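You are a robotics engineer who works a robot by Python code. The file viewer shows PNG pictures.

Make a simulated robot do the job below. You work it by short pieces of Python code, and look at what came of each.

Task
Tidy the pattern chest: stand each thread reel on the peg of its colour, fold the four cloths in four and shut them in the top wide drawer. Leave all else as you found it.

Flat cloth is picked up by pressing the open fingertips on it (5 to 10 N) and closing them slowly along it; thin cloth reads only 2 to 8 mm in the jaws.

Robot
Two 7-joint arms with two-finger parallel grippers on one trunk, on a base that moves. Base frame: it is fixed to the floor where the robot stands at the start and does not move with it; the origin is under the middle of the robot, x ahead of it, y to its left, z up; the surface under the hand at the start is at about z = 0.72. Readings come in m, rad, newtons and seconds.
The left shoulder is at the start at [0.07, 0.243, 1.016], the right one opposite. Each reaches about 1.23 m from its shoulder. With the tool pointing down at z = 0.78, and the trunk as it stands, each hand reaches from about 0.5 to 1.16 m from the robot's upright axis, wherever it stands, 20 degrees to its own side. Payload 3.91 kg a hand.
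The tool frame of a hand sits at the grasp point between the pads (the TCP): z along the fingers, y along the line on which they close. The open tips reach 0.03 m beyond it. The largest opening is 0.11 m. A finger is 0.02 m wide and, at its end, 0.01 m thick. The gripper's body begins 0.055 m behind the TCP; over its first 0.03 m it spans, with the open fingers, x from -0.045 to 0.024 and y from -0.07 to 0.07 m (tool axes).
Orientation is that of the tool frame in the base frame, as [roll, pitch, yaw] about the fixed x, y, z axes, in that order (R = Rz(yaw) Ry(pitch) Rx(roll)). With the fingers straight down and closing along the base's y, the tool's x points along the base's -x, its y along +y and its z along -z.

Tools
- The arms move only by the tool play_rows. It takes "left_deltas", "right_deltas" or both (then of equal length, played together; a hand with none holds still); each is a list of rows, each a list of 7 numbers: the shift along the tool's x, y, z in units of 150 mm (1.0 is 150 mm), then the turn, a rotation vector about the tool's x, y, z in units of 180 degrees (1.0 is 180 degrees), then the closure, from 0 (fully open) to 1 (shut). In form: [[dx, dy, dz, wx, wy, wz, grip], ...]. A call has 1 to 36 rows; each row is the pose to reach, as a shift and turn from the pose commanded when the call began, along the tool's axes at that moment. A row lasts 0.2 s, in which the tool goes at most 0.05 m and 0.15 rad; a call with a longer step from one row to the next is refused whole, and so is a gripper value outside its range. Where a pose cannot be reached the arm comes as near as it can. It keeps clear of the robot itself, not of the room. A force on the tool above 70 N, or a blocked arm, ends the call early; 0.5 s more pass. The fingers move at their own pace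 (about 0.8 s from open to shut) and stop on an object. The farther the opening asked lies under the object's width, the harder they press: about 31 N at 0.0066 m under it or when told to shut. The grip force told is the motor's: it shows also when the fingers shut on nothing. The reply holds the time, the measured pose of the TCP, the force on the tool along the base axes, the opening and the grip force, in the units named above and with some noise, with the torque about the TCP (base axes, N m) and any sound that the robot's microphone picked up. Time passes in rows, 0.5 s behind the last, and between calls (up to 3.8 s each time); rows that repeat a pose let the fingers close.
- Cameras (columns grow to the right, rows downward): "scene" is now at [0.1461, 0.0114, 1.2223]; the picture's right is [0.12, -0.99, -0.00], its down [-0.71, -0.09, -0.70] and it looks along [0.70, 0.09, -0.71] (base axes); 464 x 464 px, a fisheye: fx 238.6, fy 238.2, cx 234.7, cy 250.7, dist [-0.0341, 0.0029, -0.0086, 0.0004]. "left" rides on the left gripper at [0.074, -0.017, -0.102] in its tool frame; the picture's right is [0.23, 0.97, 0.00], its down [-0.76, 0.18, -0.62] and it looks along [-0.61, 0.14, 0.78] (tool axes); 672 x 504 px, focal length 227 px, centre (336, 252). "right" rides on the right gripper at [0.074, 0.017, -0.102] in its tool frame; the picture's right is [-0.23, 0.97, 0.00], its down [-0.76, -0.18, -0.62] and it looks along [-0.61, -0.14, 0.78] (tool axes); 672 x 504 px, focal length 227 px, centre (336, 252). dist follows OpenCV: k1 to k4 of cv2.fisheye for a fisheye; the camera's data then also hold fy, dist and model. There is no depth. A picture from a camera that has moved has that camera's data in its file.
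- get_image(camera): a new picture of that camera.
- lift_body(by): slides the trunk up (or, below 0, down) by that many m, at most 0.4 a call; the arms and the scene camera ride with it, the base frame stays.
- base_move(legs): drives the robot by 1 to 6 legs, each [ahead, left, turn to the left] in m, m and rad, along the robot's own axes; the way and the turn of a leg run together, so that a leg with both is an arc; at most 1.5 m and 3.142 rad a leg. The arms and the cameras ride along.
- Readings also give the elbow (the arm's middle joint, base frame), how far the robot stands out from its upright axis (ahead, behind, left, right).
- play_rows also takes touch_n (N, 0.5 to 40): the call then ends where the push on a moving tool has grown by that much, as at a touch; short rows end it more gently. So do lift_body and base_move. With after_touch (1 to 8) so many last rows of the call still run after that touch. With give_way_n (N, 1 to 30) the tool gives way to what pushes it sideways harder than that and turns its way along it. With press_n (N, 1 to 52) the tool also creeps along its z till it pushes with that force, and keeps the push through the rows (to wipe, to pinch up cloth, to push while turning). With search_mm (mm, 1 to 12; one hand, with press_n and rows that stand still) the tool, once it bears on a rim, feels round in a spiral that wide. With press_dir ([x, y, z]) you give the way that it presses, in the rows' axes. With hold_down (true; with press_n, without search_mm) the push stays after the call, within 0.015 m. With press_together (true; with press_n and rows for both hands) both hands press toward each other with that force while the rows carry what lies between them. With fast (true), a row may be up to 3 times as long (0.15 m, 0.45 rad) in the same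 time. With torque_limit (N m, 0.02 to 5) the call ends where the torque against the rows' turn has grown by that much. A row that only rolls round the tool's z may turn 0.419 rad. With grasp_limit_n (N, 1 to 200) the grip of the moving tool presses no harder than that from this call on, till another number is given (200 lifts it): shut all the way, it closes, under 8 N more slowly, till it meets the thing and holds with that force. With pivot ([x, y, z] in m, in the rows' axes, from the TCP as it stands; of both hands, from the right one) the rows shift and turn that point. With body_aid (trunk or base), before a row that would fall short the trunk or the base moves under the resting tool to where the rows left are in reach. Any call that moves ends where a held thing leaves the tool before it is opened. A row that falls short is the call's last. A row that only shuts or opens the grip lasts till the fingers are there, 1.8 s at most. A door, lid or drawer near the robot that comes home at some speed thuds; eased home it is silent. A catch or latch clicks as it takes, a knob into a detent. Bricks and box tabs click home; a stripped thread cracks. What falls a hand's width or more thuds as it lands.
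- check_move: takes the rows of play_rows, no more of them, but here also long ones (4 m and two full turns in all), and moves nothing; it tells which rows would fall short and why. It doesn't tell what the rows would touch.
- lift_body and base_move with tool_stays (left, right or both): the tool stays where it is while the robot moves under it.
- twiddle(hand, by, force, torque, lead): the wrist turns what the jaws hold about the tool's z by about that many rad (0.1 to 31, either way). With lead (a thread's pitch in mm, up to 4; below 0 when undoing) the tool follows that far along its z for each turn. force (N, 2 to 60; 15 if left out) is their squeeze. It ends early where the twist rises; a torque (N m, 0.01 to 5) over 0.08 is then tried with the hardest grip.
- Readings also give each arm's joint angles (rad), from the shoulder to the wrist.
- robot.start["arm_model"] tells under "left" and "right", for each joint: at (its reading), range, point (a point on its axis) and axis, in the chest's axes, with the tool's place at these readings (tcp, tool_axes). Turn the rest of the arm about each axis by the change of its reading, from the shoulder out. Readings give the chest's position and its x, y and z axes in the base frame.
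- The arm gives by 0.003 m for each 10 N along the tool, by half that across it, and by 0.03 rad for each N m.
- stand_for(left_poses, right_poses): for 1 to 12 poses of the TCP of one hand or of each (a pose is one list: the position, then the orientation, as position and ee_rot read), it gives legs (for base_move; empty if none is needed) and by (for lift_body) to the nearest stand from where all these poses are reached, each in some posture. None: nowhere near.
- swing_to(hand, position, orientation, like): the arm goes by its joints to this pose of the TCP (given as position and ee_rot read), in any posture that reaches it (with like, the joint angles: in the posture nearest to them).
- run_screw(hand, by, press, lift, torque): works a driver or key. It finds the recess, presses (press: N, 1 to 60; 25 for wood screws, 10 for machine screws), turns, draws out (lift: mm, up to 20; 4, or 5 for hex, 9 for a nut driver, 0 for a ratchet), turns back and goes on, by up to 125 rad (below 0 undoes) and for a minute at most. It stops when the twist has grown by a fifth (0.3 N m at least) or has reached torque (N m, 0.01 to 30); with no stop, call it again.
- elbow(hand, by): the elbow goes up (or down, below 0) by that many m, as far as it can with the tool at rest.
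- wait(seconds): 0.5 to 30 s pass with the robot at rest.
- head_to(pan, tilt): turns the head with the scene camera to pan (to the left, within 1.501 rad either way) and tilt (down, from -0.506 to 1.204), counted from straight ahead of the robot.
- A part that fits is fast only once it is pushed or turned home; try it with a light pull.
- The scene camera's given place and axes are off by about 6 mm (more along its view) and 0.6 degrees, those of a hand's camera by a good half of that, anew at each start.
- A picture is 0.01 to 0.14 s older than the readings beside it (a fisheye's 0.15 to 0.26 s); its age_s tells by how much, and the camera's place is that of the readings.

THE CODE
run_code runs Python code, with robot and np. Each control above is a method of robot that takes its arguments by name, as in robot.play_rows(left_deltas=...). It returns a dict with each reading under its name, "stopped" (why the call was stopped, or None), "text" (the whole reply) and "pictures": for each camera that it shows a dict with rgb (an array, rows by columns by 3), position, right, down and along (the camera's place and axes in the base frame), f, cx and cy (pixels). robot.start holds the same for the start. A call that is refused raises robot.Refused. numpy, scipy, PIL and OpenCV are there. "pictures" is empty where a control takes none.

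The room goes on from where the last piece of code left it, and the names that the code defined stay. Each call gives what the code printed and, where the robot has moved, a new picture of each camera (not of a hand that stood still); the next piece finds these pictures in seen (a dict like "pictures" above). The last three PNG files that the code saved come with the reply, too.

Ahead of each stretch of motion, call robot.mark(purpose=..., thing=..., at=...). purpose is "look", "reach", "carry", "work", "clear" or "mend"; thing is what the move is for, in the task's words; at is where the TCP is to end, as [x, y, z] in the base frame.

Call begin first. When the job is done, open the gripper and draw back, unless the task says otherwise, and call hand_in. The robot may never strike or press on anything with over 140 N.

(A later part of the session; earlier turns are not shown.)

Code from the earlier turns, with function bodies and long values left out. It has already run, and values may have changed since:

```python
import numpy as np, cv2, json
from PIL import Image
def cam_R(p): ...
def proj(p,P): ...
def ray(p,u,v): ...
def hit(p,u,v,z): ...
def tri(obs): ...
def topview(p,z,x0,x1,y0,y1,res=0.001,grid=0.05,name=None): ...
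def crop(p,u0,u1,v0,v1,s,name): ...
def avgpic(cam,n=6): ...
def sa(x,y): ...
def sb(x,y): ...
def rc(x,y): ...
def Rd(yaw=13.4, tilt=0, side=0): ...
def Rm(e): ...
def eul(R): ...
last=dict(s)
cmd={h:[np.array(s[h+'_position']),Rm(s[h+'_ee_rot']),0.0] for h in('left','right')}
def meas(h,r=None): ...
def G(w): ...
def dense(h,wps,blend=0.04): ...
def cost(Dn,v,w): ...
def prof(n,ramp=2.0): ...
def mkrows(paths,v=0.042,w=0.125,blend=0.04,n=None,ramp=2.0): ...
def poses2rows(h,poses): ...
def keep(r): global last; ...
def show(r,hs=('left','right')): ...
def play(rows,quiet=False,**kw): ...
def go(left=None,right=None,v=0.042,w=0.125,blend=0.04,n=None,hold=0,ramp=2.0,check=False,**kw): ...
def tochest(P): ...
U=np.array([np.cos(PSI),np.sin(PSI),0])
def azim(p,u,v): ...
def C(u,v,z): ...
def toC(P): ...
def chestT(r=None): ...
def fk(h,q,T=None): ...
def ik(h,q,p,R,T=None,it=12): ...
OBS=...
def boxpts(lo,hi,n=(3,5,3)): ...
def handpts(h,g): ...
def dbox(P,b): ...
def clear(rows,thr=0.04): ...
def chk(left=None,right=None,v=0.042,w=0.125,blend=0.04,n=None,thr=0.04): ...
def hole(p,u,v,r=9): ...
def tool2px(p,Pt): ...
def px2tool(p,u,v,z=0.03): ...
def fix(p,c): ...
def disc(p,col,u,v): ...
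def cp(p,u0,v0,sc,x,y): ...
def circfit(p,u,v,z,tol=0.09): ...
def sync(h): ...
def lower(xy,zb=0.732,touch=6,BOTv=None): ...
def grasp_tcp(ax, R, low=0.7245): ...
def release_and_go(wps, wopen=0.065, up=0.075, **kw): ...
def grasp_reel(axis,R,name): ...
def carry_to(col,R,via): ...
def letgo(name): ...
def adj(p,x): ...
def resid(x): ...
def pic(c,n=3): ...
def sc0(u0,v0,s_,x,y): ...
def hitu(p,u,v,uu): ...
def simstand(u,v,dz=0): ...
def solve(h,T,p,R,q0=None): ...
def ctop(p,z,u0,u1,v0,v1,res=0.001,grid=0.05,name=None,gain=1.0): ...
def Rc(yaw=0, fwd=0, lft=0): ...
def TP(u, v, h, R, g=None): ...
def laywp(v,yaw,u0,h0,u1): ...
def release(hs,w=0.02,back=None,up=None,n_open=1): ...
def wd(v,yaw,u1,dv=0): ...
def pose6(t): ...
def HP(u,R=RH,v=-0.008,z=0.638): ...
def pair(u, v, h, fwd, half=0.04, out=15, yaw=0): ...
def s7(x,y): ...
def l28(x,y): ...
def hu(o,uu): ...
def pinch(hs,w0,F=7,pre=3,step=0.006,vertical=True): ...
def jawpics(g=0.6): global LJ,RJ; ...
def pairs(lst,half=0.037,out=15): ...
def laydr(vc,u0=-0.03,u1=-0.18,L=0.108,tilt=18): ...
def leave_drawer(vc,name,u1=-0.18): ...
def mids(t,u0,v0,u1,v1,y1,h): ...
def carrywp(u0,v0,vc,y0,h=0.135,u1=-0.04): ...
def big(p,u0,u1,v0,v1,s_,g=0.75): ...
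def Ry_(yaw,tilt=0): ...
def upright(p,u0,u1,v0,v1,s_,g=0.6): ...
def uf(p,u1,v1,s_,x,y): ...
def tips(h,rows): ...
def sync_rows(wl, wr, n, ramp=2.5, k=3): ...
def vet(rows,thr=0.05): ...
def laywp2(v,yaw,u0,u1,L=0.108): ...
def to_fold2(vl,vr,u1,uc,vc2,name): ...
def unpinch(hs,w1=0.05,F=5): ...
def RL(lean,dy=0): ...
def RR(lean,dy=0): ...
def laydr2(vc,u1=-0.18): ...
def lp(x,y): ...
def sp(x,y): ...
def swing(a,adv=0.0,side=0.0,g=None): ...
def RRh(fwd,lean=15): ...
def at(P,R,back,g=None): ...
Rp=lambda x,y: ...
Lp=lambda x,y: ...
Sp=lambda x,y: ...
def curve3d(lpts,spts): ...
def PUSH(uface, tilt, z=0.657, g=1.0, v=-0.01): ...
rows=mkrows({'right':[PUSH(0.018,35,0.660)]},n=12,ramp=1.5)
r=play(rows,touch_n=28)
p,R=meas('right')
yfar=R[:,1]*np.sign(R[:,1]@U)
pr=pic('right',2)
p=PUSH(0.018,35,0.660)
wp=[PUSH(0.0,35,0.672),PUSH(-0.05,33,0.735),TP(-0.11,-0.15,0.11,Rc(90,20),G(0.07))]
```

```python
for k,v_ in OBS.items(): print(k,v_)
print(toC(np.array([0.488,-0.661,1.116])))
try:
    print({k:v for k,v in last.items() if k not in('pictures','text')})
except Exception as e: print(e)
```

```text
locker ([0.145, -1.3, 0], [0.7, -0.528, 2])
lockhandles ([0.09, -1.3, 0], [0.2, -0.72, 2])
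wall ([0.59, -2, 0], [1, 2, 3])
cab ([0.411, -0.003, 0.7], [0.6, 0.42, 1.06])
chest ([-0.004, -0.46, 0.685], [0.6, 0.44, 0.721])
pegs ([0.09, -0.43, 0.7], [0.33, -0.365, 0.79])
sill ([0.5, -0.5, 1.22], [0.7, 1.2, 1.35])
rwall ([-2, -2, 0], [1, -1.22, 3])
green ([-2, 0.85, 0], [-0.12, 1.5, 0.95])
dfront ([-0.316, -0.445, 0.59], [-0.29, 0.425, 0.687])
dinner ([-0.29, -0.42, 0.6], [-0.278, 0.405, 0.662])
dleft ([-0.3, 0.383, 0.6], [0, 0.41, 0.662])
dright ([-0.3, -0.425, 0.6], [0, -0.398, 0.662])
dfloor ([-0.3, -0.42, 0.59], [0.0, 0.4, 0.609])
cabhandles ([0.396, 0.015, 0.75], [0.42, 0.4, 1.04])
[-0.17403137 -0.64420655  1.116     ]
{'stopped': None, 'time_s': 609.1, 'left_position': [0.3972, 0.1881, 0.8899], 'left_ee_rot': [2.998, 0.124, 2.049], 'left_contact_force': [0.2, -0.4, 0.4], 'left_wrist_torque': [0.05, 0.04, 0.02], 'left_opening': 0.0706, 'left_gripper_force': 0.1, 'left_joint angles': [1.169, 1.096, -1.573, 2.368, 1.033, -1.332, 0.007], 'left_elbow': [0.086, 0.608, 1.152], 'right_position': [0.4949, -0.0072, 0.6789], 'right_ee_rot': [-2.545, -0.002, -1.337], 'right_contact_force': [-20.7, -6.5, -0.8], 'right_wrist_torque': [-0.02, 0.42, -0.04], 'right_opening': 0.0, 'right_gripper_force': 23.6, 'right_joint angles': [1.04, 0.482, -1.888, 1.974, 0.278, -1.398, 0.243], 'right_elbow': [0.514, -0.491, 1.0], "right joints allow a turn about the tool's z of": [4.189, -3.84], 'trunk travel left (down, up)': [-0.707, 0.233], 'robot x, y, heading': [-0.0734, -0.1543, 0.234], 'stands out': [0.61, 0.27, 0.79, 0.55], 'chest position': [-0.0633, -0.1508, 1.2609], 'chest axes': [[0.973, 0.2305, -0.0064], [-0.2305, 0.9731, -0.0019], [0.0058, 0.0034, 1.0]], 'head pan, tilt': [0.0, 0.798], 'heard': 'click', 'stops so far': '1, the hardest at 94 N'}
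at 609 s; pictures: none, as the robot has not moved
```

```python
robot.mark(purpose="clear",thing="top wide drawer",at=[float(x) for x in wp[-1][0]])
r=go(right=wp,blend=0.02)
print(r['text'] if isinstance(r,dict) else last['text'])
```

```text
t 611.3 stopped: None
  right [ 0.4251 -0.1692  0.8581] err [-0.7 -1.4 -0.6] rot err [ 0.01 -0.03  0.22] F [-0.2, -0.4, 0.0] open 0.0694 gf 0.1
  > right joints allow a turn about the tool's z of: [4.363, -3.665]
  > stops so far: 1, the hardest at 94 N
time_s: 611.3
left_position: [0.3978, 0.1882, 0.8895]
left_ee_rot: [2.998, 0.124, 2.049]
left_contact_force: [0.5, 0.0, 0.6]
left_wrist_torque: [0.0, 0.08, 0.01]
left_opening: 0.0706
left_gripper_force: 0.1
left_joint angles: [1.169, 1.098, -1.573, 2.37, 1.033, -1.328, 0.005]
left_elbow: [0.085, 0.608, 1.152]
right_position: [0.4251, -0.1692, 0.8581]
right_ee_rot: [-2.792, 0.0, -1.333]
right_contact_force: [-0.2, -0.4, 0.0]
right_wrist_torque: [0.04, -0.02, 0.02]
right_opening: 0.0694
right_gripper_force: 0.1
right_joint angles: [1.206, 0.846, -1.801, 2.463, 0.668, -1.497, 0.134]
right_elbow: [0.489, -0.663, 1.116]
right joints allow a turn about the tool's z of: [4.363, -3.665]
trunk travel left (down, up): [-0.707, 0.233]
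robot x, y, heading: [-0.0735, -0.1543, 0.234]
stands out: [0.59, 0.27, 0.78, 0.71]
chest position: [-0.0619, -0.1519, 1.2608]
chest axes: [[0.973, 0.2305, -0.0074], [-0.2306, 0.9731, -0.0008], [0.007, 0.0025, 1.0]]
head pan, tilt: [0.0, 0.798]
stops so far: 1, the hardest at 94 N
at 611 s; pictures: scene, right
```

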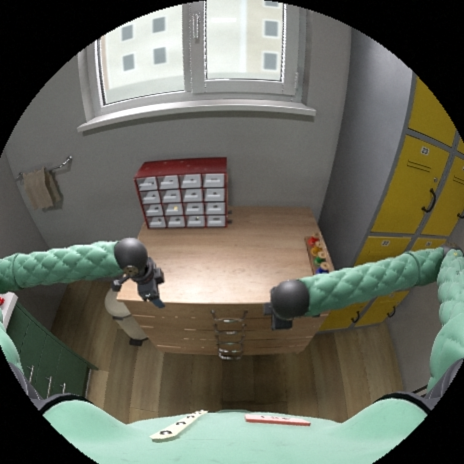

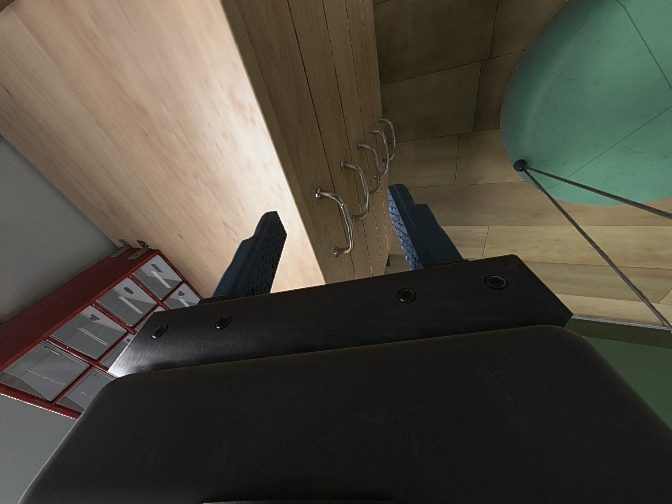

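```python
from PIL import Image
def avg(cam,n=6):
    a=[]
    for i in range(n):
        r=robot.get_image(camera=cam); p=r['pictures'][cam]; a.append(p['rgb'].astype(float))
    return np.mean(a,0),p
s,ps=avg('scene'); rr,pr=avg('right'); ll,pl=avg('left')
def gam(a,g=0.7): return (255*(np.clip(a,0,255)/255)**g).astype(np.uint8)
A=Image.fromarray(gam(s[190:375,110:350],0.8)).resize((960,740),Image.LANCZOS)
B=Image.fromarray(gam(s[225:290,295:345],0.9)).resize((570,740),Image.LANCZOS)
W=Image.new('RGB',(1530,740)); W.paste(A,(0,0)); W.paste(B,(960,0)); W.save('final_scene.png')
Image.fromarray(gam(rr[0:300,200:440],0.6)).resize((840,1050),Image.LANCZOS).save('final_right.png')
Image.fromarray(gam(ll,0.7)).resize((1344,1008),Image.LANCZOS).save('final_left.png')
```

```text
at 611 s; pictures: final_scene.png, final_right.png, final_left.png
```

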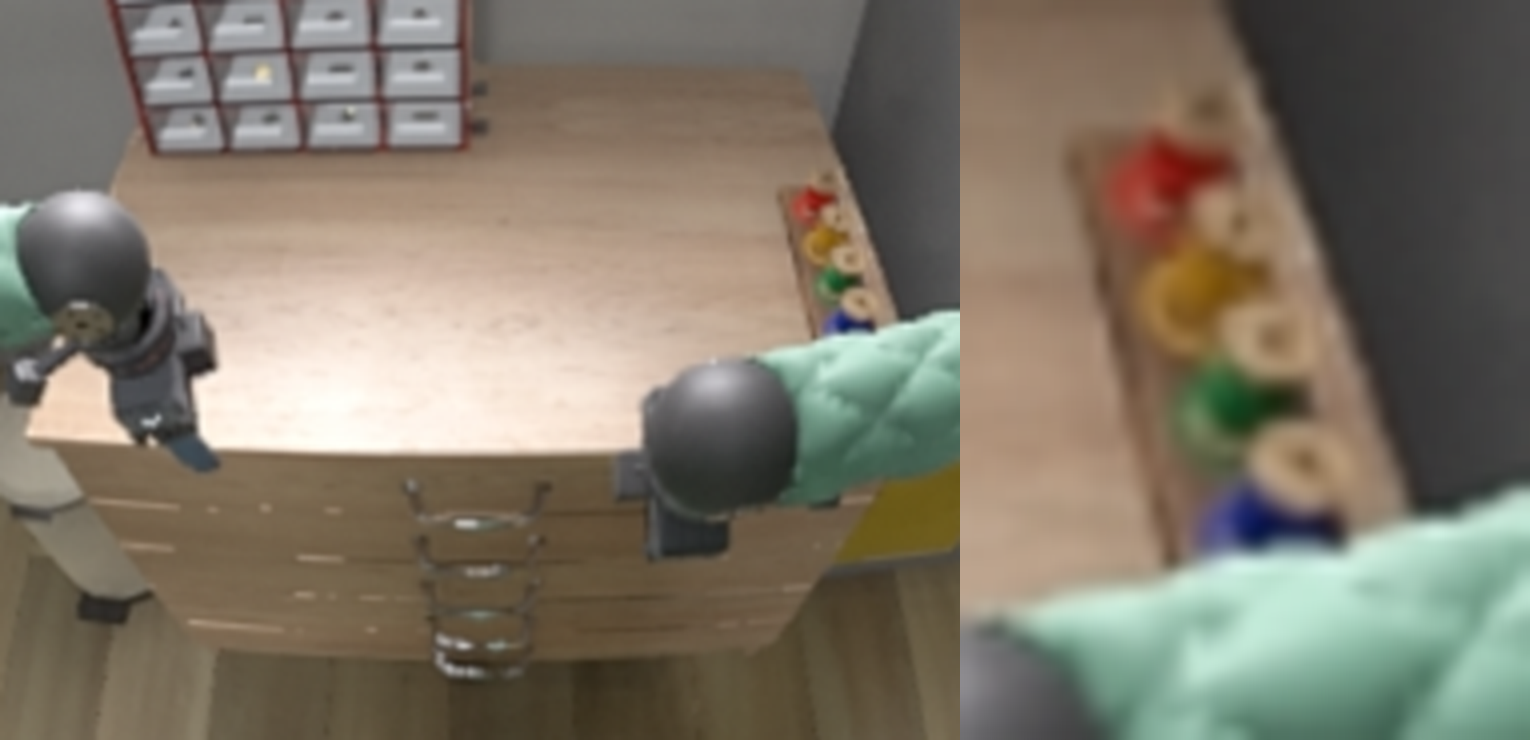

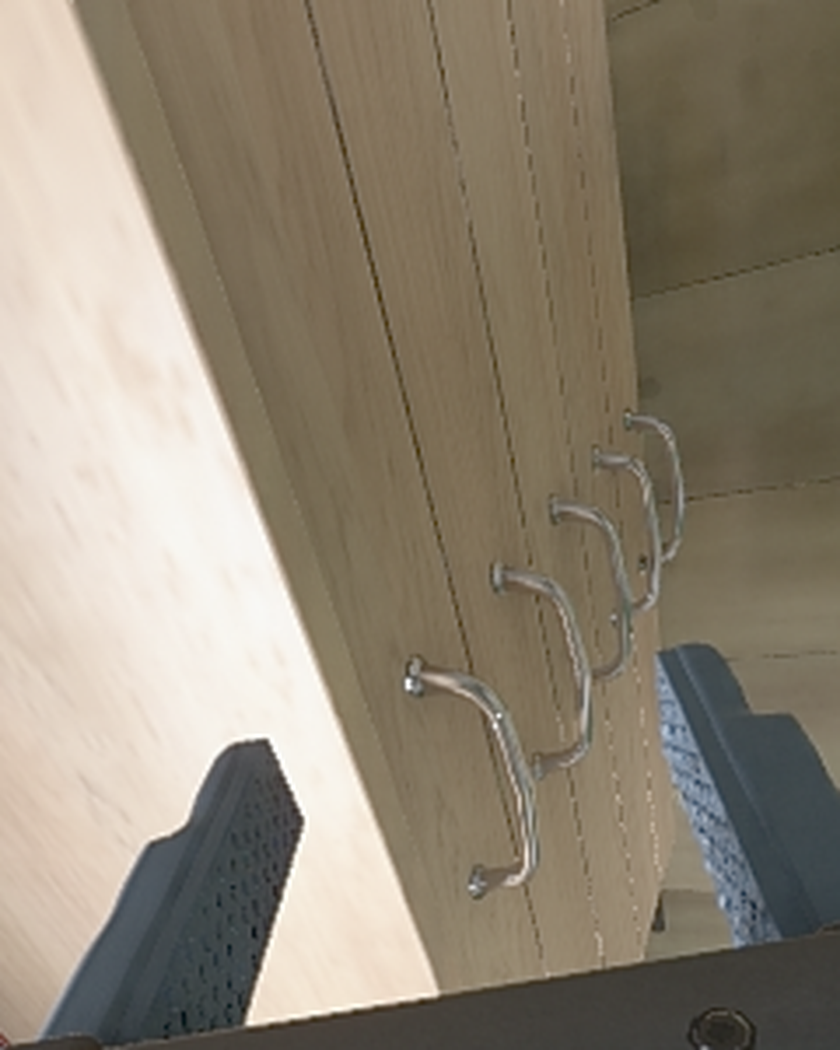

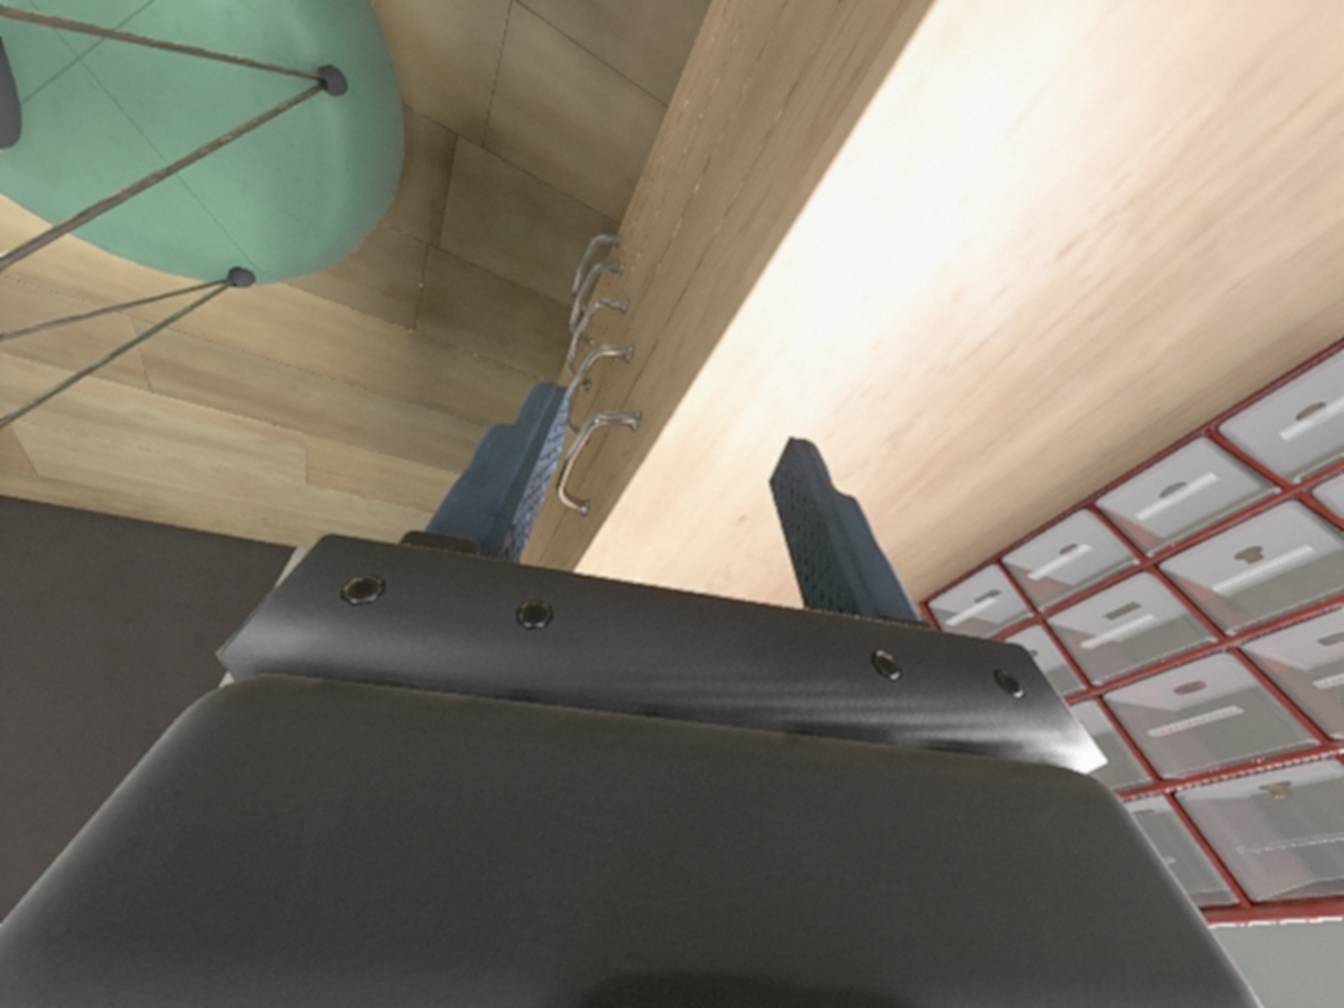

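Request:
hand_in()

```text
Handed in.
```

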